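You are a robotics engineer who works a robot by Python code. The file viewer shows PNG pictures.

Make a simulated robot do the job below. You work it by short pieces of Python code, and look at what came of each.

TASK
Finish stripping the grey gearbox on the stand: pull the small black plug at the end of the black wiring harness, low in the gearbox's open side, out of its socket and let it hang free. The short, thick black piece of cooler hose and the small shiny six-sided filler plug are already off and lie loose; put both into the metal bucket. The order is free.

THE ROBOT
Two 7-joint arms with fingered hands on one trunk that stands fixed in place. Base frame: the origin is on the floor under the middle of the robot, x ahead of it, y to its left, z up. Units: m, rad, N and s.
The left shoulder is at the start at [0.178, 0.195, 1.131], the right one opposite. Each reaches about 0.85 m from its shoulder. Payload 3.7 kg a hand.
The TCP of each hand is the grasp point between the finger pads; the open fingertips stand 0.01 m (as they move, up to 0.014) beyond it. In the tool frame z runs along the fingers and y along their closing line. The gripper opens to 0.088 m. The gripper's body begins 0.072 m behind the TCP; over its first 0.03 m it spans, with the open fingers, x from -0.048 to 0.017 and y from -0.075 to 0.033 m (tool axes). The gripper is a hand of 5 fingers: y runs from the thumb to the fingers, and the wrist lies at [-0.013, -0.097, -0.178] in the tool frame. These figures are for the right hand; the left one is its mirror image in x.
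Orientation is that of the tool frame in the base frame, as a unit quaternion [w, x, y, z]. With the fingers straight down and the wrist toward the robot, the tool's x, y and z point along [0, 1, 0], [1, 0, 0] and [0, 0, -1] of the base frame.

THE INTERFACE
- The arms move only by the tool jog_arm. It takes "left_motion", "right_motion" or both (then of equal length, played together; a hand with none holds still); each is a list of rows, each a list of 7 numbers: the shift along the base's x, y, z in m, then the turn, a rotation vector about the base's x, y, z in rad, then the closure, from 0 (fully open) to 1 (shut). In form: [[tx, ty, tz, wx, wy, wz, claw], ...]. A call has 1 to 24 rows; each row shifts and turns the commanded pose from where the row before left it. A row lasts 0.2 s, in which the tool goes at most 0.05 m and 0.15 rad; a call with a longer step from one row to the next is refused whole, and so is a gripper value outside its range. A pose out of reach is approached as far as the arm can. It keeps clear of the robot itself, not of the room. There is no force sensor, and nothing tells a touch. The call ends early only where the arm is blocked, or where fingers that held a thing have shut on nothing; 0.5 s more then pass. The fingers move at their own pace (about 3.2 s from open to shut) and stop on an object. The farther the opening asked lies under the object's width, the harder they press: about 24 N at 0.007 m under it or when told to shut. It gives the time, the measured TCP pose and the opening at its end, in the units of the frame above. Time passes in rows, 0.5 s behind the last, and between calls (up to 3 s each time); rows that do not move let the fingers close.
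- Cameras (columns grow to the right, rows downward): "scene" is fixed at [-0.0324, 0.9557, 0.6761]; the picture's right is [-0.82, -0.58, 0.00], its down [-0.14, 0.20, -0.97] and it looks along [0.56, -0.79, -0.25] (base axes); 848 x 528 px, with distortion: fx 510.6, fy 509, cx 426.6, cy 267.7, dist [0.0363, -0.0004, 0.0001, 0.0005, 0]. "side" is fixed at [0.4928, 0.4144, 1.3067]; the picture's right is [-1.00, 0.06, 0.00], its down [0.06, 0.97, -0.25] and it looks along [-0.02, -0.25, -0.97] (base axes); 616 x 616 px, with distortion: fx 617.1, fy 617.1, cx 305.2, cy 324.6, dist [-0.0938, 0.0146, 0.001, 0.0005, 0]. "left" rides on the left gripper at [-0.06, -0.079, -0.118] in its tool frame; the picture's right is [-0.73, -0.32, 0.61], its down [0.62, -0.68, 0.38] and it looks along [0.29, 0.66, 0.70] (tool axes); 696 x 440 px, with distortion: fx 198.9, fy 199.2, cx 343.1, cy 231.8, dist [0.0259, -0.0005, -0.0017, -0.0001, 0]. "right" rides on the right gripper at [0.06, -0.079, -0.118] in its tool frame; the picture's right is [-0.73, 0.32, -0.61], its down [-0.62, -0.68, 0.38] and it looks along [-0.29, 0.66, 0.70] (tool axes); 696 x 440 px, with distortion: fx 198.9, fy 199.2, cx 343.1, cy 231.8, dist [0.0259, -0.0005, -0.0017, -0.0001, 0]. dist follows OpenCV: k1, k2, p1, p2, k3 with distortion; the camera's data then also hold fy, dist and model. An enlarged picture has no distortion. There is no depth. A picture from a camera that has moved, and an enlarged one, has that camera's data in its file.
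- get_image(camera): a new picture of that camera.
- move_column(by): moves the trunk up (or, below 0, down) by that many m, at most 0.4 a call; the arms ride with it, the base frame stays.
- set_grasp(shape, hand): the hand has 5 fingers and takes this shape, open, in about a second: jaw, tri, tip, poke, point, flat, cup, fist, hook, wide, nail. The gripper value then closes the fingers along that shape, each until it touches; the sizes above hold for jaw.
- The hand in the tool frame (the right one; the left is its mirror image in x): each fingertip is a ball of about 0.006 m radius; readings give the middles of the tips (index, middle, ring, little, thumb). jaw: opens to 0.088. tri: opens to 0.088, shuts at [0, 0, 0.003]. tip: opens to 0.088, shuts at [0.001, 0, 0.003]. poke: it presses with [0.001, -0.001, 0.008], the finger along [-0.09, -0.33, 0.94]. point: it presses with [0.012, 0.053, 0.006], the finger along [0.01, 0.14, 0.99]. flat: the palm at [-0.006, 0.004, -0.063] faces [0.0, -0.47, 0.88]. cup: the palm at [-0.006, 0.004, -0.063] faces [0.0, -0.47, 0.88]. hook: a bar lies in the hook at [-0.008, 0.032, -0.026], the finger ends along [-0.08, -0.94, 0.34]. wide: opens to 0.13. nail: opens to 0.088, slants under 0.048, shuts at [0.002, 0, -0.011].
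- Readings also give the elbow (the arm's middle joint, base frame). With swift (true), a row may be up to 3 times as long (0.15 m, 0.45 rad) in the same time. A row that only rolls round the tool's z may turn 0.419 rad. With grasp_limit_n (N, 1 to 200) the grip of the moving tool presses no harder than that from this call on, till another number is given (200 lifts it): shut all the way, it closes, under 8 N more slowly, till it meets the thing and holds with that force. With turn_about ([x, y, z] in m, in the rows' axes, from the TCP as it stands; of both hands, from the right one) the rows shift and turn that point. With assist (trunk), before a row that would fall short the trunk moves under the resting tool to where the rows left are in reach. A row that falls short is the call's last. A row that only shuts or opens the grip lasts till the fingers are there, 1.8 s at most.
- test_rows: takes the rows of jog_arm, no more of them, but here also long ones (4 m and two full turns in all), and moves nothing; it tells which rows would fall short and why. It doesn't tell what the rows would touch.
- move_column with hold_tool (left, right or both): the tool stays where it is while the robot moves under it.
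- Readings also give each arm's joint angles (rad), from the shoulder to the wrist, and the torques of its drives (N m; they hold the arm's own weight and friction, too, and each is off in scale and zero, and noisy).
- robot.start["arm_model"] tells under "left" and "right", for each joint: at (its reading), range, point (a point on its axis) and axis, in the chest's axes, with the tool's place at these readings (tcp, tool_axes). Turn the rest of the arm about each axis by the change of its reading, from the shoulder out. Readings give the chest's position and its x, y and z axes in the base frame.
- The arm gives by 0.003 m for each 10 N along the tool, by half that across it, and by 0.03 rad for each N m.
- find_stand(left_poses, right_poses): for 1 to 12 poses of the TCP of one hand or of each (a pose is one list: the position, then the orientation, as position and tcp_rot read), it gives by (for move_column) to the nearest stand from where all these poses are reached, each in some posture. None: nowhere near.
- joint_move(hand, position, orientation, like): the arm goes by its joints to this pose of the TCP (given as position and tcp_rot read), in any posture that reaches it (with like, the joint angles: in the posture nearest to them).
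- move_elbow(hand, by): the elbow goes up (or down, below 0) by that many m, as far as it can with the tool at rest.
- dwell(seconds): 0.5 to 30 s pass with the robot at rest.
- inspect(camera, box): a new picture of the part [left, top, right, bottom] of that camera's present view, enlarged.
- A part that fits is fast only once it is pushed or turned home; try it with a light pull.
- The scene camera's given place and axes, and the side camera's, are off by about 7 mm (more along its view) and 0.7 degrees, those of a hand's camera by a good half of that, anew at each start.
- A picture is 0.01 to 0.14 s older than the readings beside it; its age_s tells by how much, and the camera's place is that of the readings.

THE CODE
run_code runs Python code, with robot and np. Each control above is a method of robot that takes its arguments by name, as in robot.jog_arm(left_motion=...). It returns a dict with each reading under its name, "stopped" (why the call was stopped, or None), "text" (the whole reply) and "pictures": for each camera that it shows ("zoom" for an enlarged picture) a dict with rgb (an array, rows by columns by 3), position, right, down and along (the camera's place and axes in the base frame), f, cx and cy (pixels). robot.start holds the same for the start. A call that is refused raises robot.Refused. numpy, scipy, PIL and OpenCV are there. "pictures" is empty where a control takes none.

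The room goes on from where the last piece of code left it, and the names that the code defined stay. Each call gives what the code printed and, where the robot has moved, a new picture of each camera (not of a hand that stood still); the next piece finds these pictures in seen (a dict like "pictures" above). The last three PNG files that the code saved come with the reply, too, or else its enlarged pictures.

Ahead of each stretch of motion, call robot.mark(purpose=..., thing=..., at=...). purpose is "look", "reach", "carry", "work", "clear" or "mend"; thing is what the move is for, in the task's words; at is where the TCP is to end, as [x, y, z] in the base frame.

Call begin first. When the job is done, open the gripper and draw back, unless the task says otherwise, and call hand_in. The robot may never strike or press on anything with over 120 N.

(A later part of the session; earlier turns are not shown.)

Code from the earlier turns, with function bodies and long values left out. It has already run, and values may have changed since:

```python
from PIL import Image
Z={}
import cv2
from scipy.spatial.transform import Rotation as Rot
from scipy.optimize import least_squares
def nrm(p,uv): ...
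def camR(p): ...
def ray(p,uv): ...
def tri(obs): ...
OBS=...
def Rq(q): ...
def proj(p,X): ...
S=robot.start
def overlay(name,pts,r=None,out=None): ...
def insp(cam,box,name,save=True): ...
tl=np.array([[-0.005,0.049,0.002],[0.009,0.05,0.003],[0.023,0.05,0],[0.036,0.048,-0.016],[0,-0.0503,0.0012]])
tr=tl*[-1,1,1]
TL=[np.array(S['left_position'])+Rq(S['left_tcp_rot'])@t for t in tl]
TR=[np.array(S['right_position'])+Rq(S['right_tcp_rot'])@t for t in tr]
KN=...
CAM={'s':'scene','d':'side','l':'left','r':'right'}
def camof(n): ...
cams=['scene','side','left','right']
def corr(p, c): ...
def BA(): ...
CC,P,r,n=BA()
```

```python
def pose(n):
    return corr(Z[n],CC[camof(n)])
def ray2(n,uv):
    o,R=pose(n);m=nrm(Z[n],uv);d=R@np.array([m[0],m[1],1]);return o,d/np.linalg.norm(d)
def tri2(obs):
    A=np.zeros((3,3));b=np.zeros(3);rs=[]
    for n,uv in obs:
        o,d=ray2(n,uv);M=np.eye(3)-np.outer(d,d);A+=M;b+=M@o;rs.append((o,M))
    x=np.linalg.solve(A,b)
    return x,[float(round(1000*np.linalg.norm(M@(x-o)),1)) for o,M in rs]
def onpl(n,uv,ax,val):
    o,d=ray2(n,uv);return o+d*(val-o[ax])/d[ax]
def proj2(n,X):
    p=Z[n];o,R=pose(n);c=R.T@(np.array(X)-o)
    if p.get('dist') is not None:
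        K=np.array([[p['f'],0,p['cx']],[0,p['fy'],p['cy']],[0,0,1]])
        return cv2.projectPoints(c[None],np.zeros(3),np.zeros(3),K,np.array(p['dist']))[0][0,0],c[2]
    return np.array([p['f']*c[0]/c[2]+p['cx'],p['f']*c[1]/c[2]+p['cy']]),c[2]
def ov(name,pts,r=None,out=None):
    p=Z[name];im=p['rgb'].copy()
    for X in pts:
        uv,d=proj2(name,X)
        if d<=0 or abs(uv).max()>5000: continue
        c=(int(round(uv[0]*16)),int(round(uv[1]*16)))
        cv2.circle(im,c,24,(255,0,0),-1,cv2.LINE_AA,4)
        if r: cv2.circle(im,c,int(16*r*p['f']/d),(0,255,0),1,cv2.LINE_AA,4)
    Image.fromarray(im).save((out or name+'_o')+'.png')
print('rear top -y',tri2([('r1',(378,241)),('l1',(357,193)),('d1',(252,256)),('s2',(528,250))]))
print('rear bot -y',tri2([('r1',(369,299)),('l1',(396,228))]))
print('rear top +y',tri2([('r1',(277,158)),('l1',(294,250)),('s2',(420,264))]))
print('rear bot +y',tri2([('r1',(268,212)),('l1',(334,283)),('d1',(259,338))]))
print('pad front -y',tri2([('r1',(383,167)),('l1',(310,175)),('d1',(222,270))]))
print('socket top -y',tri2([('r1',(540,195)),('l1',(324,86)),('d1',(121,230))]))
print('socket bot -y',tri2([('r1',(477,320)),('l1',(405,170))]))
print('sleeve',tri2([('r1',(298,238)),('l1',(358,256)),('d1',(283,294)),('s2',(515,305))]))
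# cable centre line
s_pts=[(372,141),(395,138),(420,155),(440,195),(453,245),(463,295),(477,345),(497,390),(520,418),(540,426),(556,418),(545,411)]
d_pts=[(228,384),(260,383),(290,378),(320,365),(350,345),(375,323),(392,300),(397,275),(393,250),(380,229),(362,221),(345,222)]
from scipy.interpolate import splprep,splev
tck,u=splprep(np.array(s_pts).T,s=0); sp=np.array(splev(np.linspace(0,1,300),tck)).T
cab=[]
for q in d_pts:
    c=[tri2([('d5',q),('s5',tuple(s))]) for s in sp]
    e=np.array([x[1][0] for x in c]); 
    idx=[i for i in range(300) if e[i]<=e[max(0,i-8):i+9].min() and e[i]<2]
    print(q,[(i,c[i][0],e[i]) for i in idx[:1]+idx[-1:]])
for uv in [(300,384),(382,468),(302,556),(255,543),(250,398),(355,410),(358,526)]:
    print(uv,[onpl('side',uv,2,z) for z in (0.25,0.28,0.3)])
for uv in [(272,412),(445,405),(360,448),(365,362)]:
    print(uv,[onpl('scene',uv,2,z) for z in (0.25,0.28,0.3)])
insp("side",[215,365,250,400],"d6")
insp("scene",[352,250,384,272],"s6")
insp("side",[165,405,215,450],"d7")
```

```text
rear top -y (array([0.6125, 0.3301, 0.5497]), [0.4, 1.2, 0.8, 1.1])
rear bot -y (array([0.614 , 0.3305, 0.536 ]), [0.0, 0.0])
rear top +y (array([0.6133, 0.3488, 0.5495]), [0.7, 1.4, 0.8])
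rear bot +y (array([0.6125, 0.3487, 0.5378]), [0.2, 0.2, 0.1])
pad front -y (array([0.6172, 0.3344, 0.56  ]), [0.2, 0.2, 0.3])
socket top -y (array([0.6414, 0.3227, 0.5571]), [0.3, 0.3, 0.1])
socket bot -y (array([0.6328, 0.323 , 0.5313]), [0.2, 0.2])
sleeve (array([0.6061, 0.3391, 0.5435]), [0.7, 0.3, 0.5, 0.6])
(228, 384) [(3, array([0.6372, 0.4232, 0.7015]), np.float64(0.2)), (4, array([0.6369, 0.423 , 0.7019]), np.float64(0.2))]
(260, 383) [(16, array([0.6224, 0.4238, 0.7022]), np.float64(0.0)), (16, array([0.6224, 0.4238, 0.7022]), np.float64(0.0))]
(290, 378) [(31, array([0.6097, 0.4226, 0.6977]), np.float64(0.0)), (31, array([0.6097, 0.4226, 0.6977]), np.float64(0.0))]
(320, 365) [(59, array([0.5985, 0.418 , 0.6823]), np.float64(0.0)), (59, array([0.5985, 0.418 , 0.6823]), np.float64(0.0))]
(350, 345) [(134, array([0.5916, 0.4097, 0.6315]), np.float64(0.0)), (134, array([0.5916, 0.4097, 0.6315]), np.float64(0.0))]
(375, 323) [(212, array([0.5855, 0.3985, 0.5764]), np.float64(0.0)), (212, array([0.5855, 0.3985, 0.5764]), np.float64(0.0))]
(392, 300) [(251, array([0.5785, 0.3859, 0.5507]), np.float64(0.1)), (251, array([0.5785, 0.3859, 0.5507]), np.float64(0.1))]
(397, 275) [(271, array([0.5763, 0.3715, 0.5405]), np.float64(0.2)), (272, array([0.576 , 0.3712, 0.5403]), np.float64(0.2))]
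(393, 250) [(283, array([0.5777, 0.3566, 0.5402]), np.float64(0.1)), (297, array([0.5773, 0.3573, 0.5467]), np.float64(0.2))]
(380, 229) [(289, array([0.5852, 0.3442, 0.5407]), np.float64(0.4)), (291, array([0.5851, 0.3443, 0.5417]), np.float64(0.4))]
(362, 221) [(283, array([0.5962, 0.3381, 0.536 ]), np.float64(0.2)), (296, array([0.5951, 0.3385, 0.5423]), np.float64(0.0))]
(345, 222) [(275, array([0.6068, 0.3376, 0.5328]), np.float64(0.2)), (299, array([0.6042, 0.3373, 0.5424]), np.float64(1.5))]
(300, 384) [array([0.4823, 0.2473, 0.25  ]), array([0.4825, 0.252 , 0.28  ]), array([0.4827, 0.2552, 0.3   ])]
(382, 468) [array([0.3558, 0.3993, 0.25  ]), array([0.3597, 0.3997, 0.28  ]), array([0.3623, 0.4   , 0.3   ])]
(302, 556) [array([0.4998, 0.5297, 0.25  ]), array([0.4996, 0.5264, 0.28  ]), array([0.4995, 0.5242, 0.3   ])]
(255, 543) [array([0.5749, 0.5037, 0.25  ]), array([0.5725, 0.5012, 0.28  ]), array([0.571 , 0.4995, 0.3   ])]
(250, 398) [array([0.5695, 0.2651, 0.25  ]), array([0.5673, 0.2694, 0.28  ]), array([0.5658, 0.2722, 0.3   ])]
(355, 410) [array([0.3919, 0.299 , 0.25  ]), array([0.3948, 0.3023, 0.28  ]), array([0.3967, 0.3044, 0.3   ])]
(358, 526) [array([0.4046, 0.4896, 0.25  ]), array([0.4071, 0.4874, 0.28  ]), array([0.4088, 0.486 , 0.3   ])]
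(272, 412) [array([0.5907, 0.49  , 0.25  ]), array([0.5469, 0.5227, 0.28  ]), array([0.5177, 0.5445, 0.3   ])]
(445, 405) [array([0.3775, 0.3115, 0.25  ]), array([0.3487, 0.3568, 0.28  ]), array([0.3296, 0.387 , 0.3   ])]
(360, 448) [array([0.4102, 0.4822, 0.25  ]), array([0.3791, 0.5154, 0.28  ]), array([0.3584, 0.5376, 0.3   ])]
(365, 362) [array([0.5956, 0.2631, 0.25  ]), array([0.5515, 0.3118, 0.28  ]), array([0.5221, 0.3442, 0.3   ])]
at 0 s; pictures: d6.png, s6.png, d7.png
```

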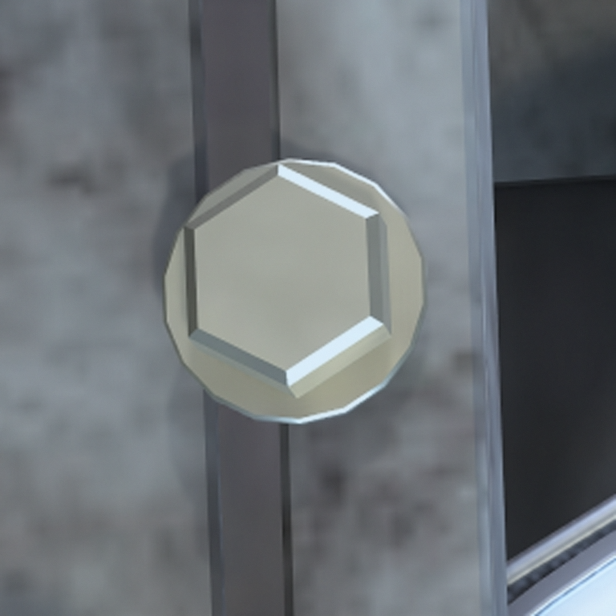

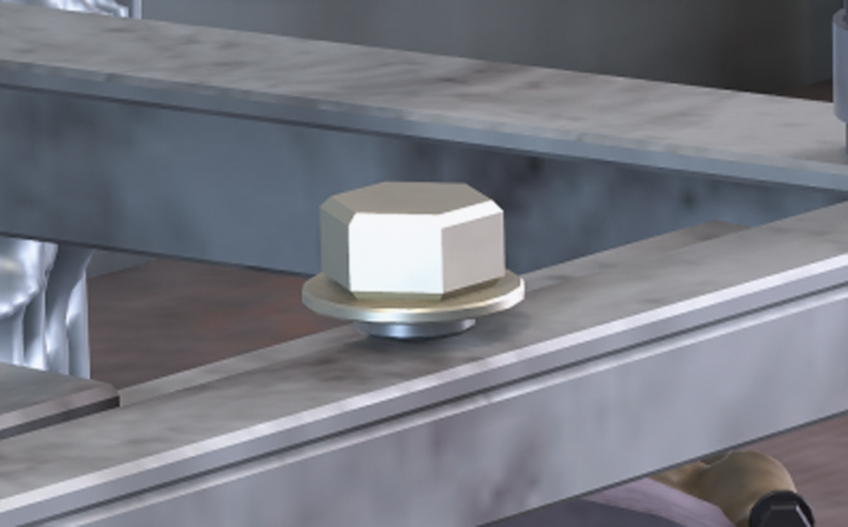

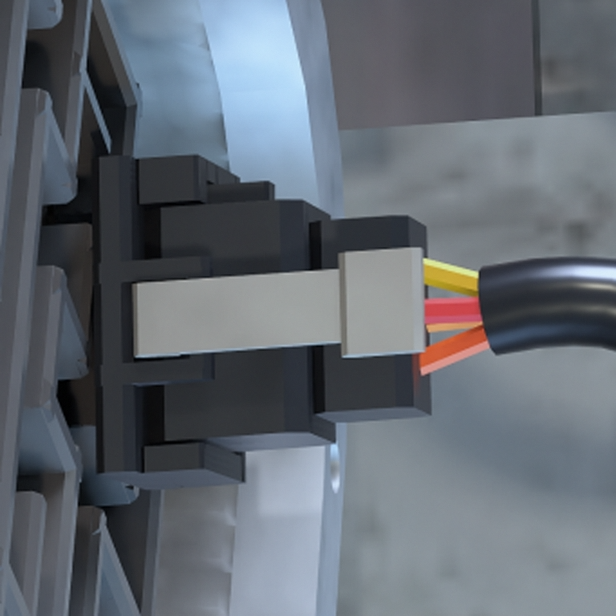

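```python
print('fill top',tri2([('d6',(283,274)),('s6',(412,197)),('l2',(216,369)),('r2',(141,106))]))
hx=np.array([onpl('d6',uv,2,0.4645) for uv in [(279,164),(379,214),(383,324),(287,386),(188,335),(184,225)]]);print(hx,hx.mean(0))
print('flange',onpl('d6',(164,295),2,0.455),onpl('d6',(427,285),2,0.455))
print('fill side',[onpl('s6',uv,1,0.2693) for uv in [(412,197),(412,288),(414,300),(414,328)]])
print('hose',[onpl('s3',uv,1,0.1595) for uv in [(505,87),(505,104),(506,175),(507,320),(508,380)]])
d=proj2('s3',P['hose'])[1];print('diam',[w*d/Z['s3']['f'] for w in (156,137,103,114)])
print('ears',tri2([('l2',(403,258)),('r2',(343,332)),('s3',(532,362)),('d2',(376,230))]),tri2([('l2',(364,255)),('r2',(345,286)),('s3',(470,361)),('d2',(333,257))]))
print('plug top',[onpl('d7',uv,2,0.560) for uv in [(134,283),(137,356),(340,253),(343,356),(422,248),(425,351)]])
print('plug rear',[onpl('d7',uv,2,0.5505) for uv in [(321,221),(410,216),(325,412),(415,406),(427,228)]])
print('plug body',[onpl('d7',uv,2,0.553) for uv in [(162,207),(303,200),(165,440),(308,433)]])
rim=np.array([onpl('side',uv,2,0.25) for uv in [(300,386),(381,468),(302,556),(255,543),(250,400),(355,410),(358,526)]])
f=least_squares(lambda c:np.hypot(rim[:,0]-c[0],rim[:,1]-c[1])-c[2],[0.5,0.4,0.14]);print(f.x,f.fun)
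th=np.linspace(0,2*np.pi,40)
insp('scene',[250,340,470,470],'s7',False)
ov('s7',[(f.x[0]+f.x[2]*np.cos(t),f.x[1]+f.x[2]*np.sin(t),0.25) for t in th])
print('rail',[onpl('side',uv,2,0.45) for uv in [(241,295),(247,420),(256,610),(206,325),(216,610)]])
def Q(R):
    q=Rot.from_matrix(R).as_quat();return [float(q[3]),float(q[0]),float(q[1]),float(q[2])]
def Ryz(y,z):
    z=np.array(z,float);z/=np.linalg.norm(z);y=np.array(y,float);y-=z*(y@z);y/=np.linalg.norm(y);return np.array([np.cross(y,z),y,z]).T
for yaw in (0,20,40,60):
    R=Ryz([0,0,1],[np.cos(np.radians(yaw)),np.sin(np.radians(yaw)),0])
    for h in('left','right'):
        print(yaw,h,robot.find_stand(**{h+'_poses':[[0.614,0.3395,0.548]+Q(R)]})['text'])
```

```text
fill top (array([0.5785, 0.2691, 0.4656]), [0.3, 0.1, 0.3, 0.3])
[[0.5788 0.2582 0.4645]
 [0.5695 0.2638 0.4645]
 [0.5696 0.2745 0.4645]
 [0.579  0.2798 0.4645]
 [0.5882 0.2741 0.4645]
 [0.5882 0.2635 0.4645]] [0.5789 0.269  0.4645]
flange [0.5915 0.2685 0.455 ] [0.566  0.2694 0.455 ]
fill side [array([0.5783, 0.2693, 0.4658]), array([0.5786, 0.2693, 0.4549]), array([0.5784, 0.2693, 0.4535]), array([0.5784, 0.2693, 0.4501])]
hose [array([0.5832, 0.1595, 0.535 ]), array([0.5833, 0.1595, 0.5302]), array([0.583 , 0.1595, 0.51  ]), array([0.5829, 0.1595, 0.468 ]), array([0.5827, 0.1595, 0.4505])]
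diam [np.float64(0.043987003090639465), np.float64(0.0386296116885744), np.float64(0.029042700758563238), np.float64(0.03214434841239038)]
ears (array([0.5597, 0.1778, 0.4616]), [0.3, 0.3, 0.4, 0.2]) (array([0.5748, 0.1874, 0.4622]), [0.5, 0.7, 0.3, 0.9])
plug top [array([0.6377, 0.3357, 0.56  ]), array([0.6376, 0.3428, 0.56  ]), array([0.6174, 0.3342, 0.56  ]), array([0.6174, 0.3443, 0.56  ]), array([0.6093, 0.3344, 0.56  ]), array([0.6094, 0.3444, 0.56  ])]
plug rear [array([0.6208, 0.3299, 0.5505]), array([0.6119, 0.3301, 0.5505]), array([0.6209, 0.3488, 0.5505]), array([0.612 , 0.3489, 0.5505]), array([0.6103, 0.3314, 0.5505])]
plug body [array([0.6361, 0.3276, 0.553 ]), array([0.6221, 0.328 , 0.553 ]), array([0.6364, 0.3506, 0.553 ]), array([0.6223, 0.3509, 0.553 ])]
[0.4979 0.3887 0.1393] [-0.0005  0.0015  0.0017 -0.0009  0.0006 -0.0005 -0.0019]
rail [array([0.5599, 0.1431, 0.45  ]), array([0.5606, 0.3235, 0.45  ]), array([0.5631, 0.5711, 0.45  ]), array([0.6121, 0.1842, 0.45  ]), array([0.615 , 0.5676, 0.45  ])]
0 left by: None
0 right by: None
20 left by: -0.1
20 right by: None
40 left by: None
40 right by: None
60 left by: None
60 right by: None
at 0 s; pictures: scene, side, s7_o.png
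```

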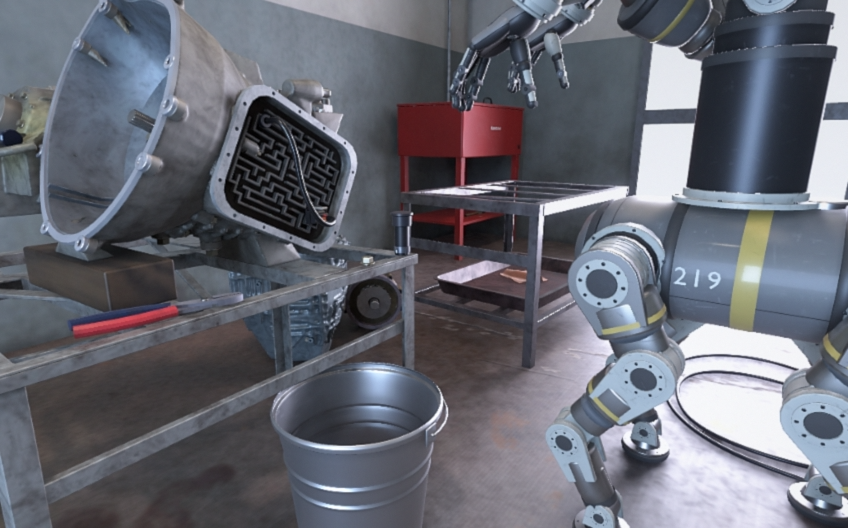

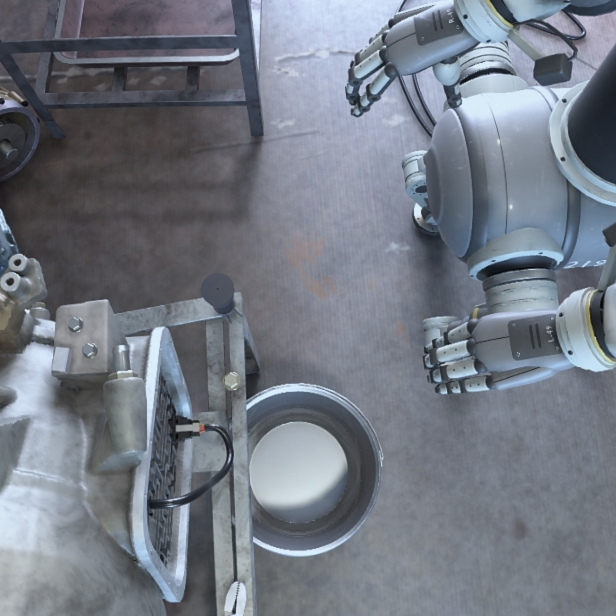

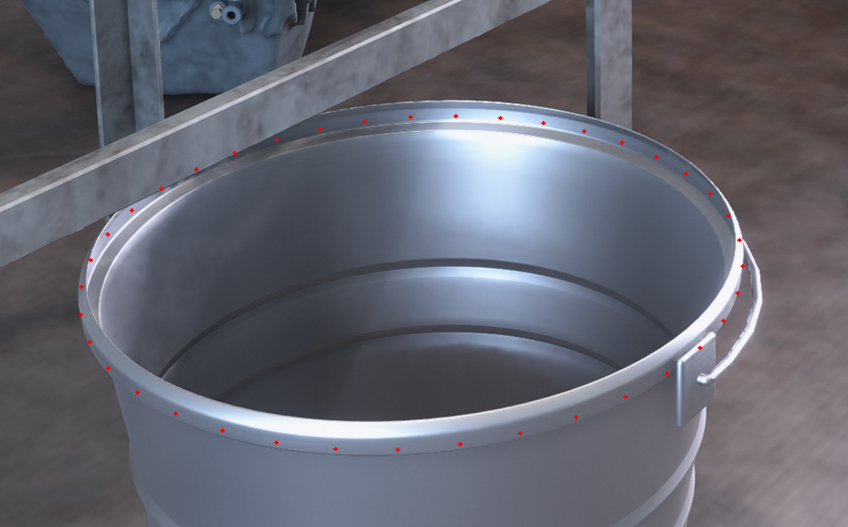

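```python
Rd=Ryz([1,0,0],[0,0,-1])
def Rz(a): return Rot.from_euler('z',a,degrees=True).as_matrix()
def Rx(a): return Rot.from_euler('x',a,degrees=True).as_matrix()
def Ry(a): return Rot.from_euler('y',a,degrees=True).as_matrix()
def fs(*ps): return robot.find_stand(left_poses=[[float(a) for a in p]+Q(R) for p,R in ps])['text']
print('hose',fs(([0.583,0.158,0.52],Rd)))
print('fill',fs(([0.5787,0.269,0.465],Rd)))
for z in (0.3,0.25,0.2,0.15,0.1): print('bucket',z,fs(([0.47,0.375,z],Rz(20)@Rd)))
for yaw in (-20,0,20,40):
    print('thumb up',yaw,fs(([0.614,0.3395,0.548],Rz(yaw)@Ryz([0,0,-1],[1,0,0]))))
for yaw in (10,15,20,25,30):
    print('thumb down',yaw,fs(([0.614,0.3395,0.548],Rz(yaw)@Ryz([0,0,1],[1,0,0]))),fs(([0.57,0.3395,0.548],Rz(yaw)@Ryz([0,0,1],[1,0,0]))))
AM=S['arm_model']['left']
lo,hi=np.array(AM['range']).T
def fk(q,cp,cA,AM=AM):
    R=np.eye(3);t=np.zeros(3);pts=[]
    for i in range(7):
        p=np.array(AM['point'][i]);a=np.array(AM['axis'][i]);a=a/np.linalg.norm(a)
        pts.append(R@p+t)
        Ri=Rot.from_rotvec(a*(q[i]-AM['at'][i])).as_matrix()
        t=t+R@(p-Ri@p);R=R@Ri
    C=np.array(cA).T
    return cp+C@(R@np.array(AM['tcp'])+t),C@R@np.array(AM['tool_axes']).T,[cp+C@p for p in pts]
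cp0=np.array(S['chest position']);cA0=np.array(S['chest axes'])
print(fk(S['left_joint angles'],cp0,cA0))
def ik(p,R,q0,cp,cA,w=0.002):
    def f(q):
        a,b,_=fk(q,cp,cA);return np.concatenate([a-p,0.3*Rot.from_matrix(b@R.T).as_rotvec(),w*(q-q0)])
    r=least_squares(f,np.clip(q0,lo+0.021,hi-0.021),bounds=(lo+0.02,hi-0.02));return r.x,np.linalg.norm(r.fun[:6])
rng=np.random.default_rng(0)
cp1=cp0+[0,0,-0.15]
q0=np.array(S['left_joint angles'])
for nm,p,R in [('hose',[0.583,0.158,0.52],Rd),('fill',[0.5787,0.269,0.465],Rd),('bucket',[0.47,0.375,0.25],Rz(20)@Rd),('up',[0.614,0.3395,0.548],Rz(10)@Ryz([0,0,-1],[1,0,0])),('down',[0.614,0.3395,0.548],Rz(20)@Ryz([0,0,1],[1,0,0]))]:
    print(nm,*ik(np.array(p),R,q0,cp1,cA0))
```

```text
hose by: -0.1
fill by: -0.1
bucket 0.3 by: -0.1
bucket 0.25 by: None
bucket 0.2 by: None
bucket 0.15 by: None
bucket 0.1 by: None
thumb up -20 by: -0.1
thumb up 0 by: -0.1
thumb up 20 by: -0.1
thumb up 40 by: -0.1
thumb down 10 by: None by: -0.1
thumb down 15 by: None by: -0.1
thumb down 20 by: -0.1 by: None
thumb down 25 by: None by: None
thumb down 30 by: None by: None
(array([0.3071, 0.3027, 0.7223]), array([[-0.0003,  1.    , -0.0005],
       [ 1.    ,  0.0003,  0.0001],
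       [ 0.0001, -0.0005, -1.    ]]), [array([0.178 , 0.125 , 1.1313]), array([0.178 , 0.195 , 1.1313]), array([0.0988, 0.2482, 1.1019]), array([-0.0714,  0.3803,  1.0083]), array([0.0168, 0.3704, 0.9566]), array([0.2103, 0.3153, 0.9002]), array([0.2434, 0.3153, 0.8562])])
hose [ 0.3944  0.156  -0.1998  1.9092 -0.0126 -1.1942  0.2572] 3.2540533972455645e-05
fill [ 0.3485  0.3889 -0.1066  1.7221  0.257  -0.9341  0.1934] 3.17223572428232e-05
bucket [ 0.3699  0.2757  0.0281  0.8457  0.1424 -0.1698  0.296 ] 9.903448432124575e-05
up [ 0.4427  0.9177 -0.6564  1.8276 -0.2518 -0.7731 -1.771 ] 5.748282874376307e-05
down [ 0.4767  0.0688  0.2293  0.9219  0.1374  1.2528 -0.0652] 0.00014521365072610394
at 0 s; pictures: scene, side
```

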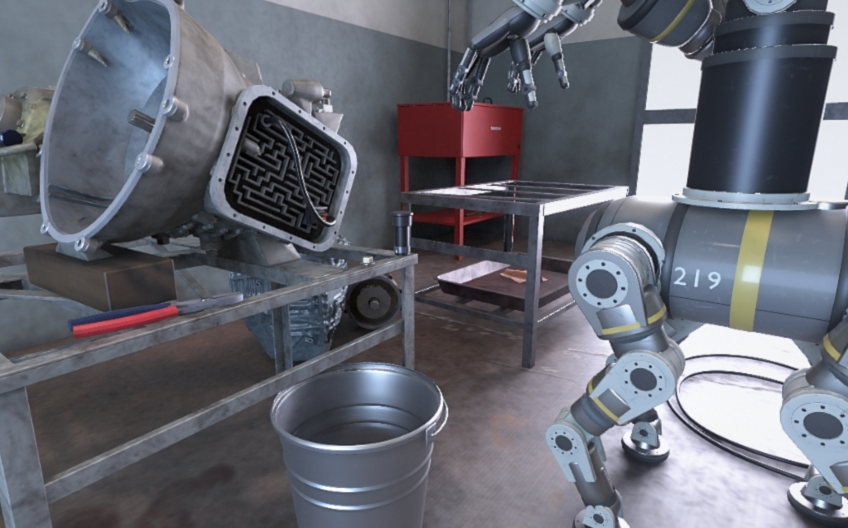

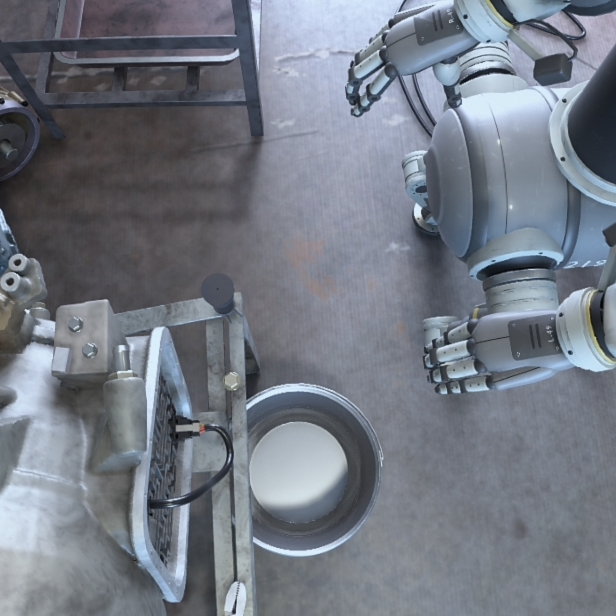

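```python
ST={'p':np.array(S['left_position']),'R':Rd.copy(),'c':0.0}
LAST=[S]
def rep(r,full=False):
    LAST[0]=r
    print('stopped',r['stopped'],'t',r['t'],'pos',r['left_position'],'rot',r['left_tcp_rot'],'w',r['left_width'])
    print(' q',r['left_joint angles'],'tau',r['left_joint torques'],'elbow',r['left_elbow'],'chest',r['chest position'],r['chest axes'][0],r['trunk travel left (down, up)'])
    print(' tips',np.array(r['left_fingertips']).tolist())
    if full or r['stopped']: print(r['text'])
def cl(w): return float(np.clip(1-w/0.088,0,1))
def mkrows(wps,step=0.04,rstep=0.13,ease=True,minrows=1):
    # wps: list of (p,R,c); smooth spline through them
    from scipy.interpolate import PchipInterpolator
    from scipy.spatial.transform import Slerp
    ps=[ST['p']];Rs=[ST['R']];cs=[ST['c']]
    for p,R,c in wps:
        ps.append(np.array(p,float) if p is not None else ps[-1]);Rs.append(R if R is not None else Rs[-1]);cs.append(c if c is not None else cs[-1])
    T=[0]
    for i in range(1,len(ps)):
        T.append(T[-1]+max(np.linalg.norm(ps[i]-ps[i-1])/step,np.linalg.norm(Rot.from_matrix(Rs[i]@Rs[i-1].T).as_rotvec())/rstep,1e-3))
    T=np.array(T);fp=PchipInterpolator(T,np.array(ps));fr=Slerp(T,Rot.from_matrix(np.array(Rs)))
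    n=max(int(np.ceil(T[-1]+(1 if ease else 0))),minrows)
    while True:
        w=np.ones(n)
        if ease and n>2: w[0]=w[-1]=0.5
        ts=np.clip(np.concatenate([[0],np.cumsum(w)])/w.sum()*T[-1],0,T[-1])
        PP=fp(ts);RR=fr(ts);C=np.interp(ts,T,cs)
        rows=[[float(a) for a in list(PP[i+1]-PP[i])+list((RR[i+1]*RR[i].inv()).as_rotvec())+[C[i+1]]] for i in range(n)]
        a=np.array(rows)
        if np.linalg.norm(a[:,:3],axis=1).max()<0.0498 and np.linalg.norm(a[:,3:6],axis=1).max()<0.1495: break
        n+=1
    return rows,(ps[-1],Rs[-1],cs[-1])
def sync(r):
    ST['p']=np.array(r['left_position']);ST['R']=Rq(r['left_tcp_rot'])
def go(wps,step=0.04,rstep=0.13,ease=True,minrows=1,**kw):
    rows,end=mkrows(wps,step,rstep,ease,minrows)
    for i in range(0,len(rows),24):
        r=robot.jog_arm(left_motion=rows[i:i+24],**kw)
        if r['stopped']:
            rep(r);sync(r);return r
    ST['p'],ST['R'],ST['c']=end
    rep(r);return r
def test(wps,**kw):
    rows,end=mkrows(wps,**kw)
    if len(rows)>24:
        a=np.array(rows);out=[]
        for i in range(0,len(a),2):
            b=a[i:i+2];R=Rot.identity()
            for x in b:R=Rot.from_rotvec(x[3:6])*R
            out.append([float(v) for v in list(b[:,:3].sum(0))+list(R.as_rotvec())+[b[-1,6]]])
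        rows=out
    print(len(rows),robot.test_rows(left_motion=rows)['text'])
robot.mark(purpose="reach",thing="black piece of cooler hose",at=[0.5833,0.158,0.522])
rep(robot.set_grasp(shape='tri',hand='left'))
test([([0.56,0.16,0.74],Rd,cl(0.068))])
```

```text
stopped None t 0.9 pos [0.3085, 0.3023, 0.7223] rot [0.001, 0.707, 0.707, 0.0] w 0.0864
 q [-0.766, 0.562, 0.318, 2.491, 0.246, -0.688, 0.429] tau [-6.11, 2.58, 3.15, 5.04, -0.07, 0.34, 0.0] elbow [-0.0712, 0.3813, 1.0085] chest [0.16, 0.0, 1.14] [0.9007, 0.0, -0.4344] [-0.155, 0.261]
 tips [[-0.0071, 0.0492, 0.0017], [0.0067, 0.0492, 0.003], [0.0215, -0.0071, -0.0421], [0.0299, -0.0069, -0.0474], [-0.0002, -0.0503, 0.0012]]
9 every row is in reach
left fingertips at the last pose, as now bent (base frame): [[0.608, 0.153, 0.738], [0.609, 0.167, 0.737], [0.552, 0.181, 0.782], [0.551, 0.19, 0.788], [0.509, 0.16, 0.739]]
at 1 s; pictures: scene, side
```

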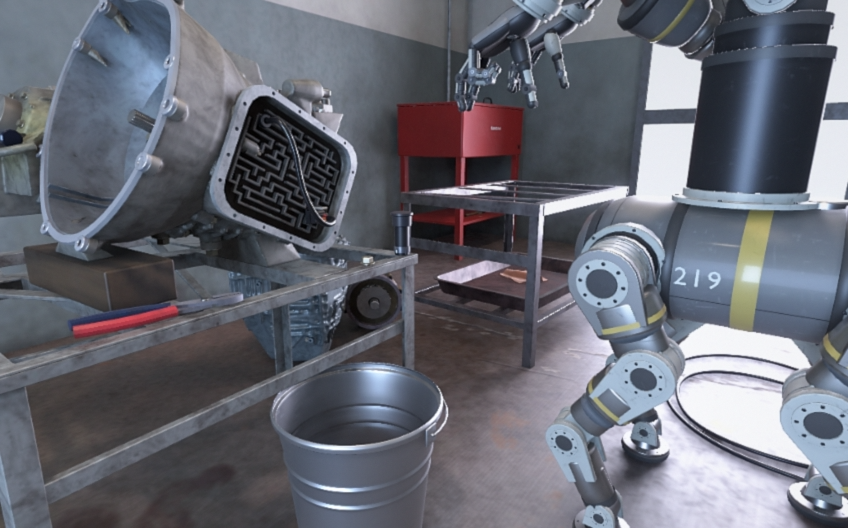

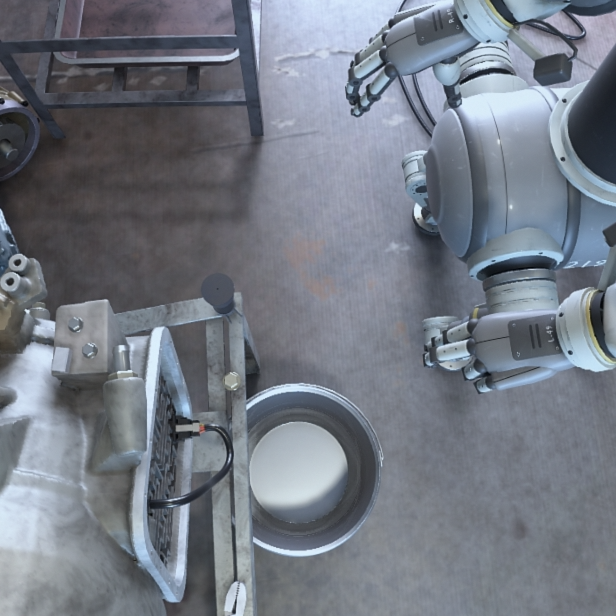

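```python
r=go([([0.575,0.16,0.735],Rd,cl(0.068))])
if not r['stopped']:
    r=robot.move_column(by=-0.15);rep(r,True)
```

```text
stopped None t 3.2 pos [0.5748, 0.1596, 0.735] rot [0.0, 0.707, 0.707, -0.001] w 0.0677
 q [0.468, 0.333, -0.311, 2.1, 0.075, -1.405, 0.433] tau [6.21, 2.65, 2.69, 5.85, -0.21, 0.42, 0.04] elbow [0.2112, 0.2952, 0.8158] chest [0.16, 0.0, 1.14] [0.9007, -0.0001, -0.4343] [-0.155, 0.261]
 tips [[-0.0068, 0.0407, 0.0045], [0.0071, 0.0389, 0.0036], [0.0206, -0.0062, -0.0476], [0.0308, -0.0072, -0.0514], [0.0002, -0.0379, 0.0024]]
stopped None t 5.6 pos [0.5757, 0.1605, 0.5862] rot [0.001, 0.707, 0.707, -0.002] w 0.0687
 q [0.586, 0.22, -0.194, 2.398, -0.038, -1.407, 0.298] tau [1.08, 1.23, 1.01, 5.54, -0.16, 0.44, 0.04] elbow [0.2053, 0.2626, 0.6577] chest [0.2691, -0.0001, 0.9906] [0.6085, 0.0, -0.7936] [-0.005, 0.411]
 tips [[-0.0068, 0.0407, 0.0045], [0.0071, 0.0408, 0.0032], [0.021, -0.0062, -0.0458], [0.0308, -0.0072, -0.0514], [-0.0005, -0.0407, 0.0028]]
t: 5.6
left_position: [0.5757, 0.1605, 0.5862]
left_tcp_rot: [0.001, 0.707, 0.707, -0.002]
left_width: 0.0687
left_shape: tri
left_fingertips: [[-0.0068, 0.0407, 0.0045], [0.0071, 0.0408, 0.0032], [0.021, -0.0062, -0.0458], [0.0308, -0.0072, -0.0514], [-0.0005, -0.0407, 0.0028]]
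left_joint angles: [0.586, 0.22, -0.194, 2.398, -0.038, -1.407, 0.298]
left_joint torques: [1.08, 1.23, 1.01, 5.54, -0.16, 0.44, 0.04]
left_elbow: [0.2053, 0.2626, 0.6577]
right_position: [0.3604, 0.0524, 0.6186]
right_tcp_rot: [0.002, 0.707, 0.708, 0.0]
right_width: 0.0877
right_shape: jaw
right_fingertips: [[0.0045, 0.049, 0.0016], [-0.0091, 0.0509, 0.0032], [-0.0234, 0.0497, 0.0005], [-0.0361, 0.0481, -0.0156], [-0.0001, -0.0506, 0.0015]]
right_joint angles: [0.208, 0.056, -1.168, 2.374, -1.124, -1.452, 0.752]
right_joint torques: [-6.11, -3.23, -3.45, 4.86, -0.22, 0.48, 0.08]
right_elbow: [0.075, -0.1866, 0.7146]
trunk travel left (down, up): [-0.005, 0.411]
chest position: [0.2691, -0.0001, 0.9906]
chest axes: [[0.6085, 0.0, -0.7936], [0.0, 1.0, 0.0], [0.7936, 0.0, 0.6085]]
at 6 s; pictures: scene, right, left, side
```

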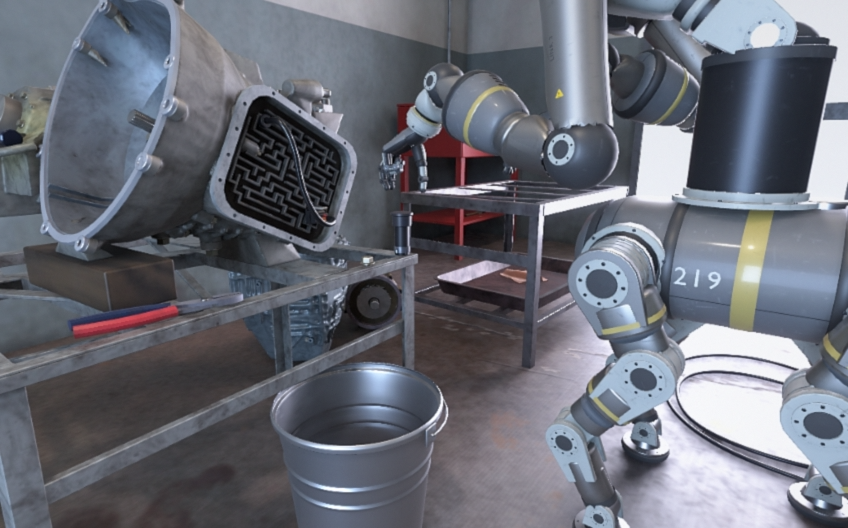

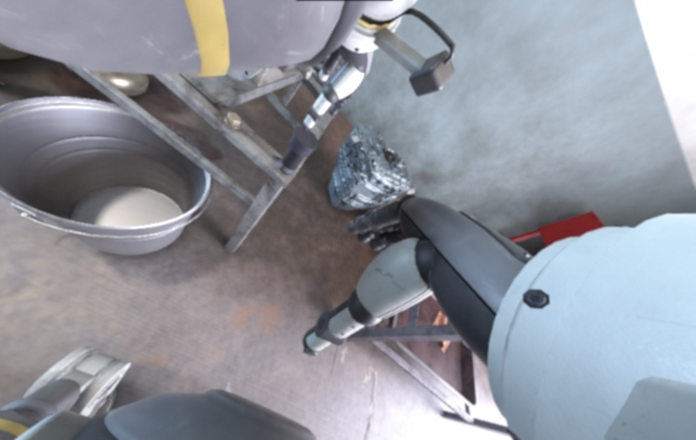

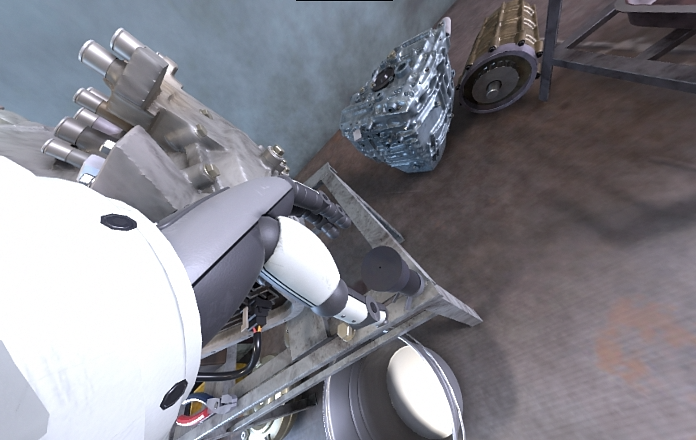

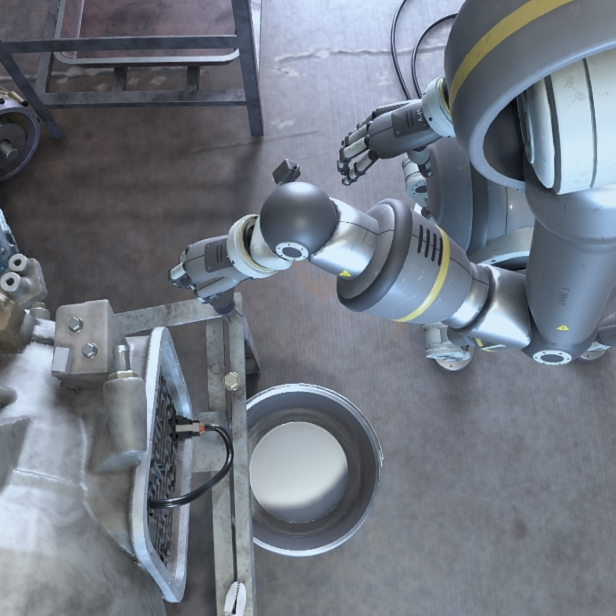

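```python
sync(r);ST['R']=Rd.copy()
cp1=np.array(r['chest position']);cA1=np.array(r['chest axes'])
def tipsW(r=None):
    r=r or LAST[0]
    return [np.array(r['left_position'])+Rq(r['left_tcp_rot'])@np.array(t) for t in r['left_fingertips']]
insp('scene',[340,125,470,265],'s8',False);ov('s8',tipsW()+[P['hose']],0.006)
insp('left',[310,190,450,350],'l8',False);ov('l8',tipsW()+[P['hose'],P['fill']],0.006)
for zb,Rb in [(0.25,Rz(30)@Ry(10)@Rd),(0.2,Rz(30)@Ry(15)@Rd),(0.17,Rz(30)@Ry(15)@Rd)]:
    test([([0.5833,0.1595,0.521],Rd,None),([0.575,0.1595,0.56],Rd,None),([0.49,0.25,0.53],None,None),([0.465,0.37,0.40],Rb,None),([0.465,0.37,zb],Rb,None)])
    print(ik(np.array([0.465,0.37,zb]),Rb,np.array(r['left_joint angles']),cp1,cA1))
```

```text
16 every row is in reach
left fingertips at the last pose, as now bent (base frame): [[0.5, 0.383, 0.238], [0.494, 0.395, 0.239], [0.455, 0.389, 0.295], [0.45, 0.398, 0.301], [0.429, 0.35, 0.253]]
(array([ 0.5636,  0.2484,  0.1217,  1.1653,  0.0845, -0.4213,  0.4804]), np.float64(5.03679067968189e-05))
17 every row is in reach
left fingertips at the last pose, as now bent (base frame): [[0.499, 0.383, 0.185], [0.493, 0.395, 0.186], [0.458, 0.391, 0.245], [0.454, 0.4, 0.251], [0.429, 0.35, 0.206]]
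(array([ 0.7624,  0.2863,  0.0011,  0.7743,  0.224 , -0.299 ,  0.4099]), np.float64(0.00010373514372607521))
18 every row is in reach
left fingertips at the last pose, as now bent (base frame): [[0.5, 0.383, 0.154], [0.493, 0.395, 0.155], [0.458, 0.391, 0.215], [0.454, 0.4, 0.221], [0.429, 0.35, 0.176]]
(array([ 1.0196,  0.3123, -0.4568,  0.2639,  0.3573, -0.0071,  0.6497]), np.float64(0.0013677261873358449))
at 6 s; pictures: scene, side, s8_o.png, l8_o.png
```

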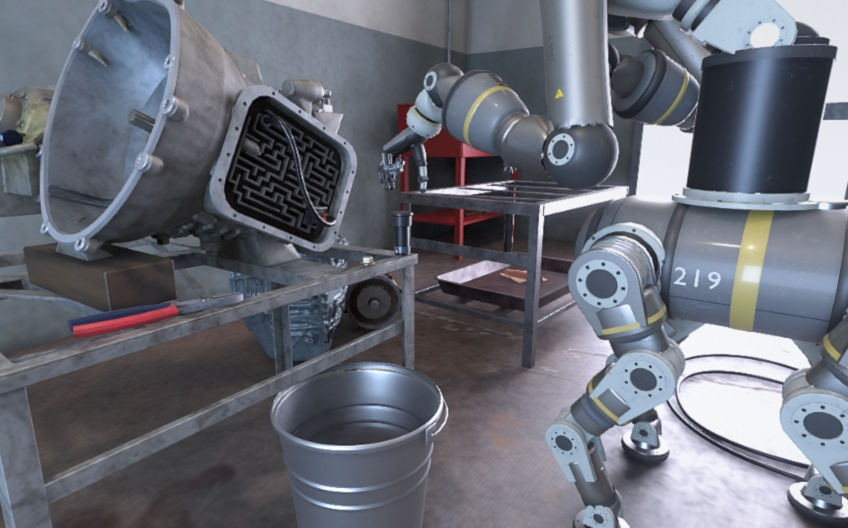

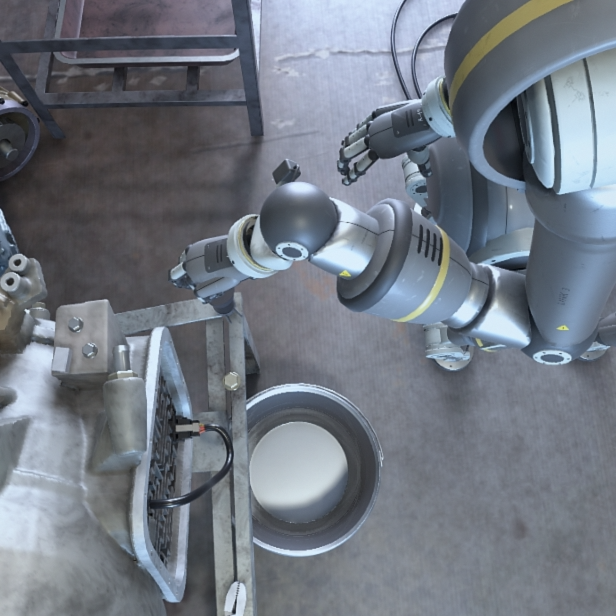

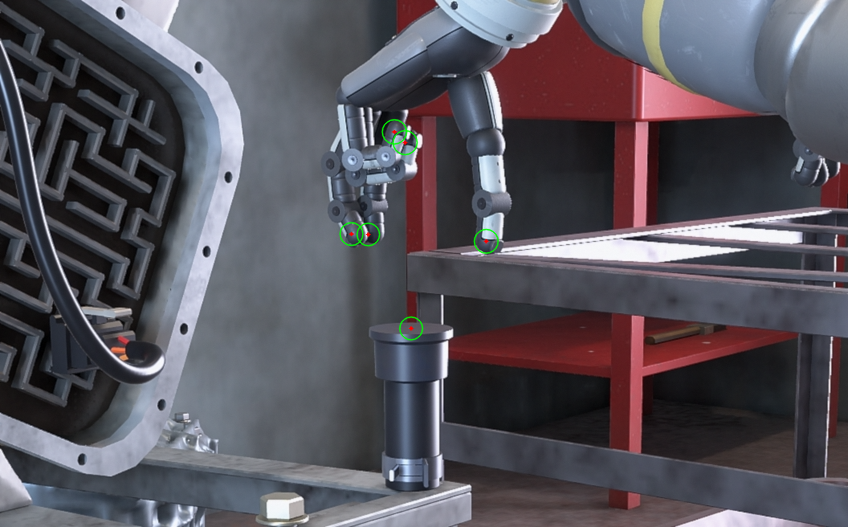

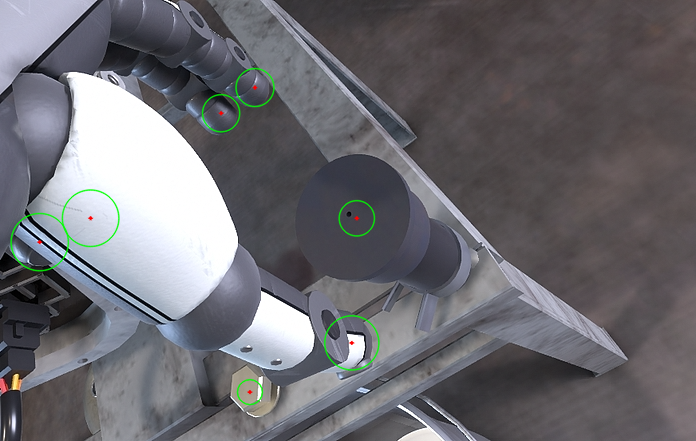

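```python
insp('left',[230,290,290,345],'l9')
insp('left',[325,235,440,350],'l10')
insp('scene',[372,160,442,200],'s9')
```

```text
at 6 s; pictures: l9.png, l10.png, s9.png
```

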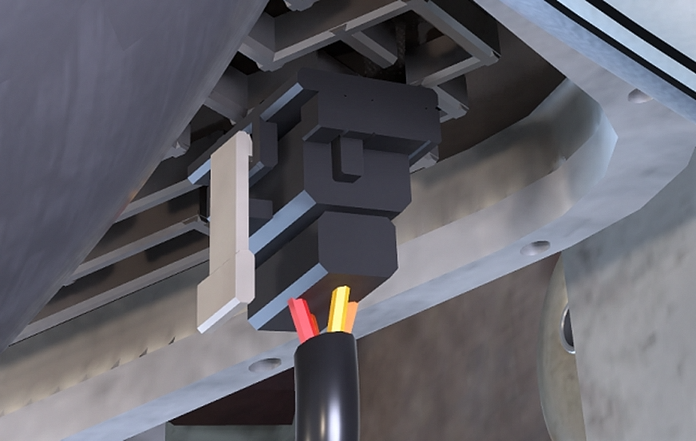

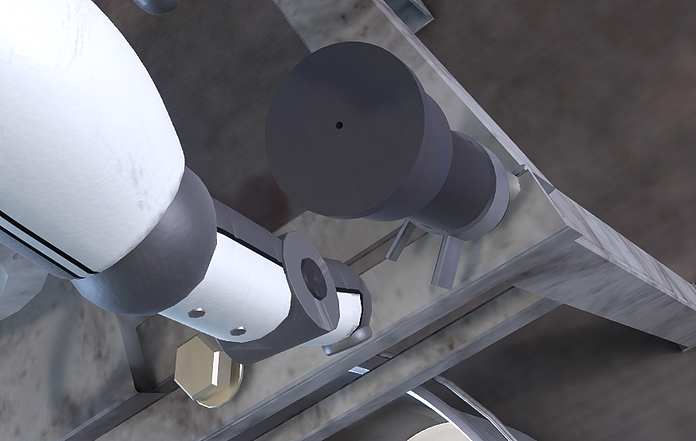

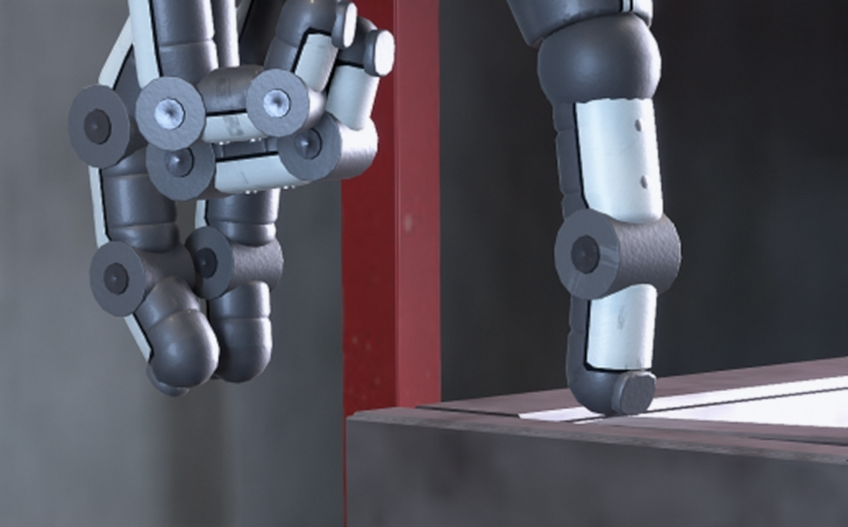

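```python
OBS['padR'].append(('l9',(237,299)));OBS['padL'].append(('l9',(198,329)))
OBS['latR'].append(('l9',(238,132)));OBS['latL'].append(('l9',(211,155)))
OBS['R4'].append(('l9',(640,96)));OBS['h3'].append(('l9',(535,248)));OBS['h4'].append(('l9',(265,366)))
OBS['hose'].append(('l10',(339,125)));OBS['fill'].append(('l10',(195,366)));OBS['corner'].append(('l10',(572,228)))
T=tipsW()
KN+= [('s9',(243,354),T[0]),('s9',(186,356),T[1]),('s9',(604,378),T[4]),('l8',(254,86),T[0]),('l8',(219,114),T[1]),('l10',(339,313),T[4])]
CC,P,res,n=BA()
for k in CC: print(k,CC[k])
for k in ['padR','padL','latR','latL','hose','fill','corner','h3','R4']: print(k,P[k])
print(np.abs(res[:2*n]*0.4).max(),np.std(res[:2*n]*0.4)); print(np.round(res[2*n:-24]*0.8,1))
print(Z['l9']['position'],Z['l9']['along'],np.array(r['left_position'])+Rq(r['left_tcp_rot'])@[-0.06,-0.079,-0.118])
```

```text
scene [ 0.0006  0.0013 -0.0022  0.0063  0.0041 -0.0008]
side [ 0.0028 -0.0001 -0.0004 -0.0038  0.0036  0.0098]
left [-0.0035  0.0048  0.0053 -0.007  -0.0105 -0.0025]
right [-0.003  -0.0022 -0.0043  0.0052  0.0085  0.0037]
padR [0.6114 0.3357 0.5612]
padL [0.6116 0.346  0.5615]
latR [0.6401 0.3373 0.5606]
latL [0.6399 0.3444 0.561 ]
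hose [0.5858 0.1604 0.5356]
fill [0.5811 0.2706 0.466 ]
corner [0.5611 0.1402 0.4503]
h3 [0.6328 0.3513 0.4919]
R4 [0.6326 0.2984 0.51  ]
0.9099576583845442 0.2621155113423498
[-0.1 -0.7  1.2 -0.6 -0.4 -0.1  0.5  0.3 -0.2  0.8  0.2  0.1  0.8 -0.2  0.4  0.7 -0.5 -0.3 -0.4  0.2 -1.5  0.6 -1.   0.   1.3 -0.2 -0.1  0.4  0.3 -0.4 -0.2
 -1.5]
[0.4954 0.1014 0.7044] [ 0.6558  0.2878 -0.6979] [0.4969 0.101  0.7046]
at 6 s; pictures: none, as the robot has not moved
```

```python
robot.mark(purpose="reach",thing="black piece of cooler hose",at=[0.585,0.160,0.521])
r=go([([0.5845,0.160,0.55],Rd,cl(0.064)),([0.585,0.160,0.521],Rd,cl(0.058))],step=0.02)
def grip(c,n=1,**kw):
    r=robot.jog_arm(left_motion=[[0,0,0,0,0,0,c]]*n,**kw);ST['c']=c;rep(r);return r
if not r['stopped']:
    r=grip(1.0,grasp_limit_n=12)
insp('scene',[360,175,450,265],'s10')
insp('left',[310,190,450,350],'l11')
```

```text
stopped None t 7.1 pos [0.5838, 0.1605, 0.5208] rot [0.0, 0.708, 0.706, -0.003] w 0.0595
 q [0.557, 0.211, -0.204, 2.196, -0.063, -1.18, 0.312] tau [1.16, 2.15, 1.36, 6.33, -0.04, 0.34, 0.0] elbow [0.1912, 0.2589, 0.6579] chest [0.2691, -0.0001, 0.9906] [0.6085, 0.0, -0.7936] [-0.005, 0.411]
 tips [[-0.007, 0.0349, 0.003], [0.0068, 0.0353, 0.0027], [0.0211, -0.0063, -0.0469], [0.0308, -0.0072, -0.0514], [0.0008, -0.0349, 0.0028]]
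stopped None t 9.0 pos [0.5836, 0.1606, 0.5206] rot [0.0, 0.708, 0.706, -0.003] w 0.0312
 q [0.557, 0.211, -0.204, 2.196, -0.063, -1.18, 0.312] tau [1.69, 1.51, 1.3, 6.45, -0.08, 0.43, 0.0] elbow [0.1912, 0.2589, 0.6579] chest [0.2691, -0.0001, 0.9906] [0.6084, 0.0, -0.7936] [-0.005, 0.411]
 tips [[-0.0083, 0.0208, 0.0029], [0.007, 0.0198, 0.0025], [0.0213, -0.0053, -0.05], [0.0293, -0.0065, -0.0551], [-0.0003, -0.026, 0.0032]]
at 9 s; pictures: scene, left, side, s10.png, l11.png
```

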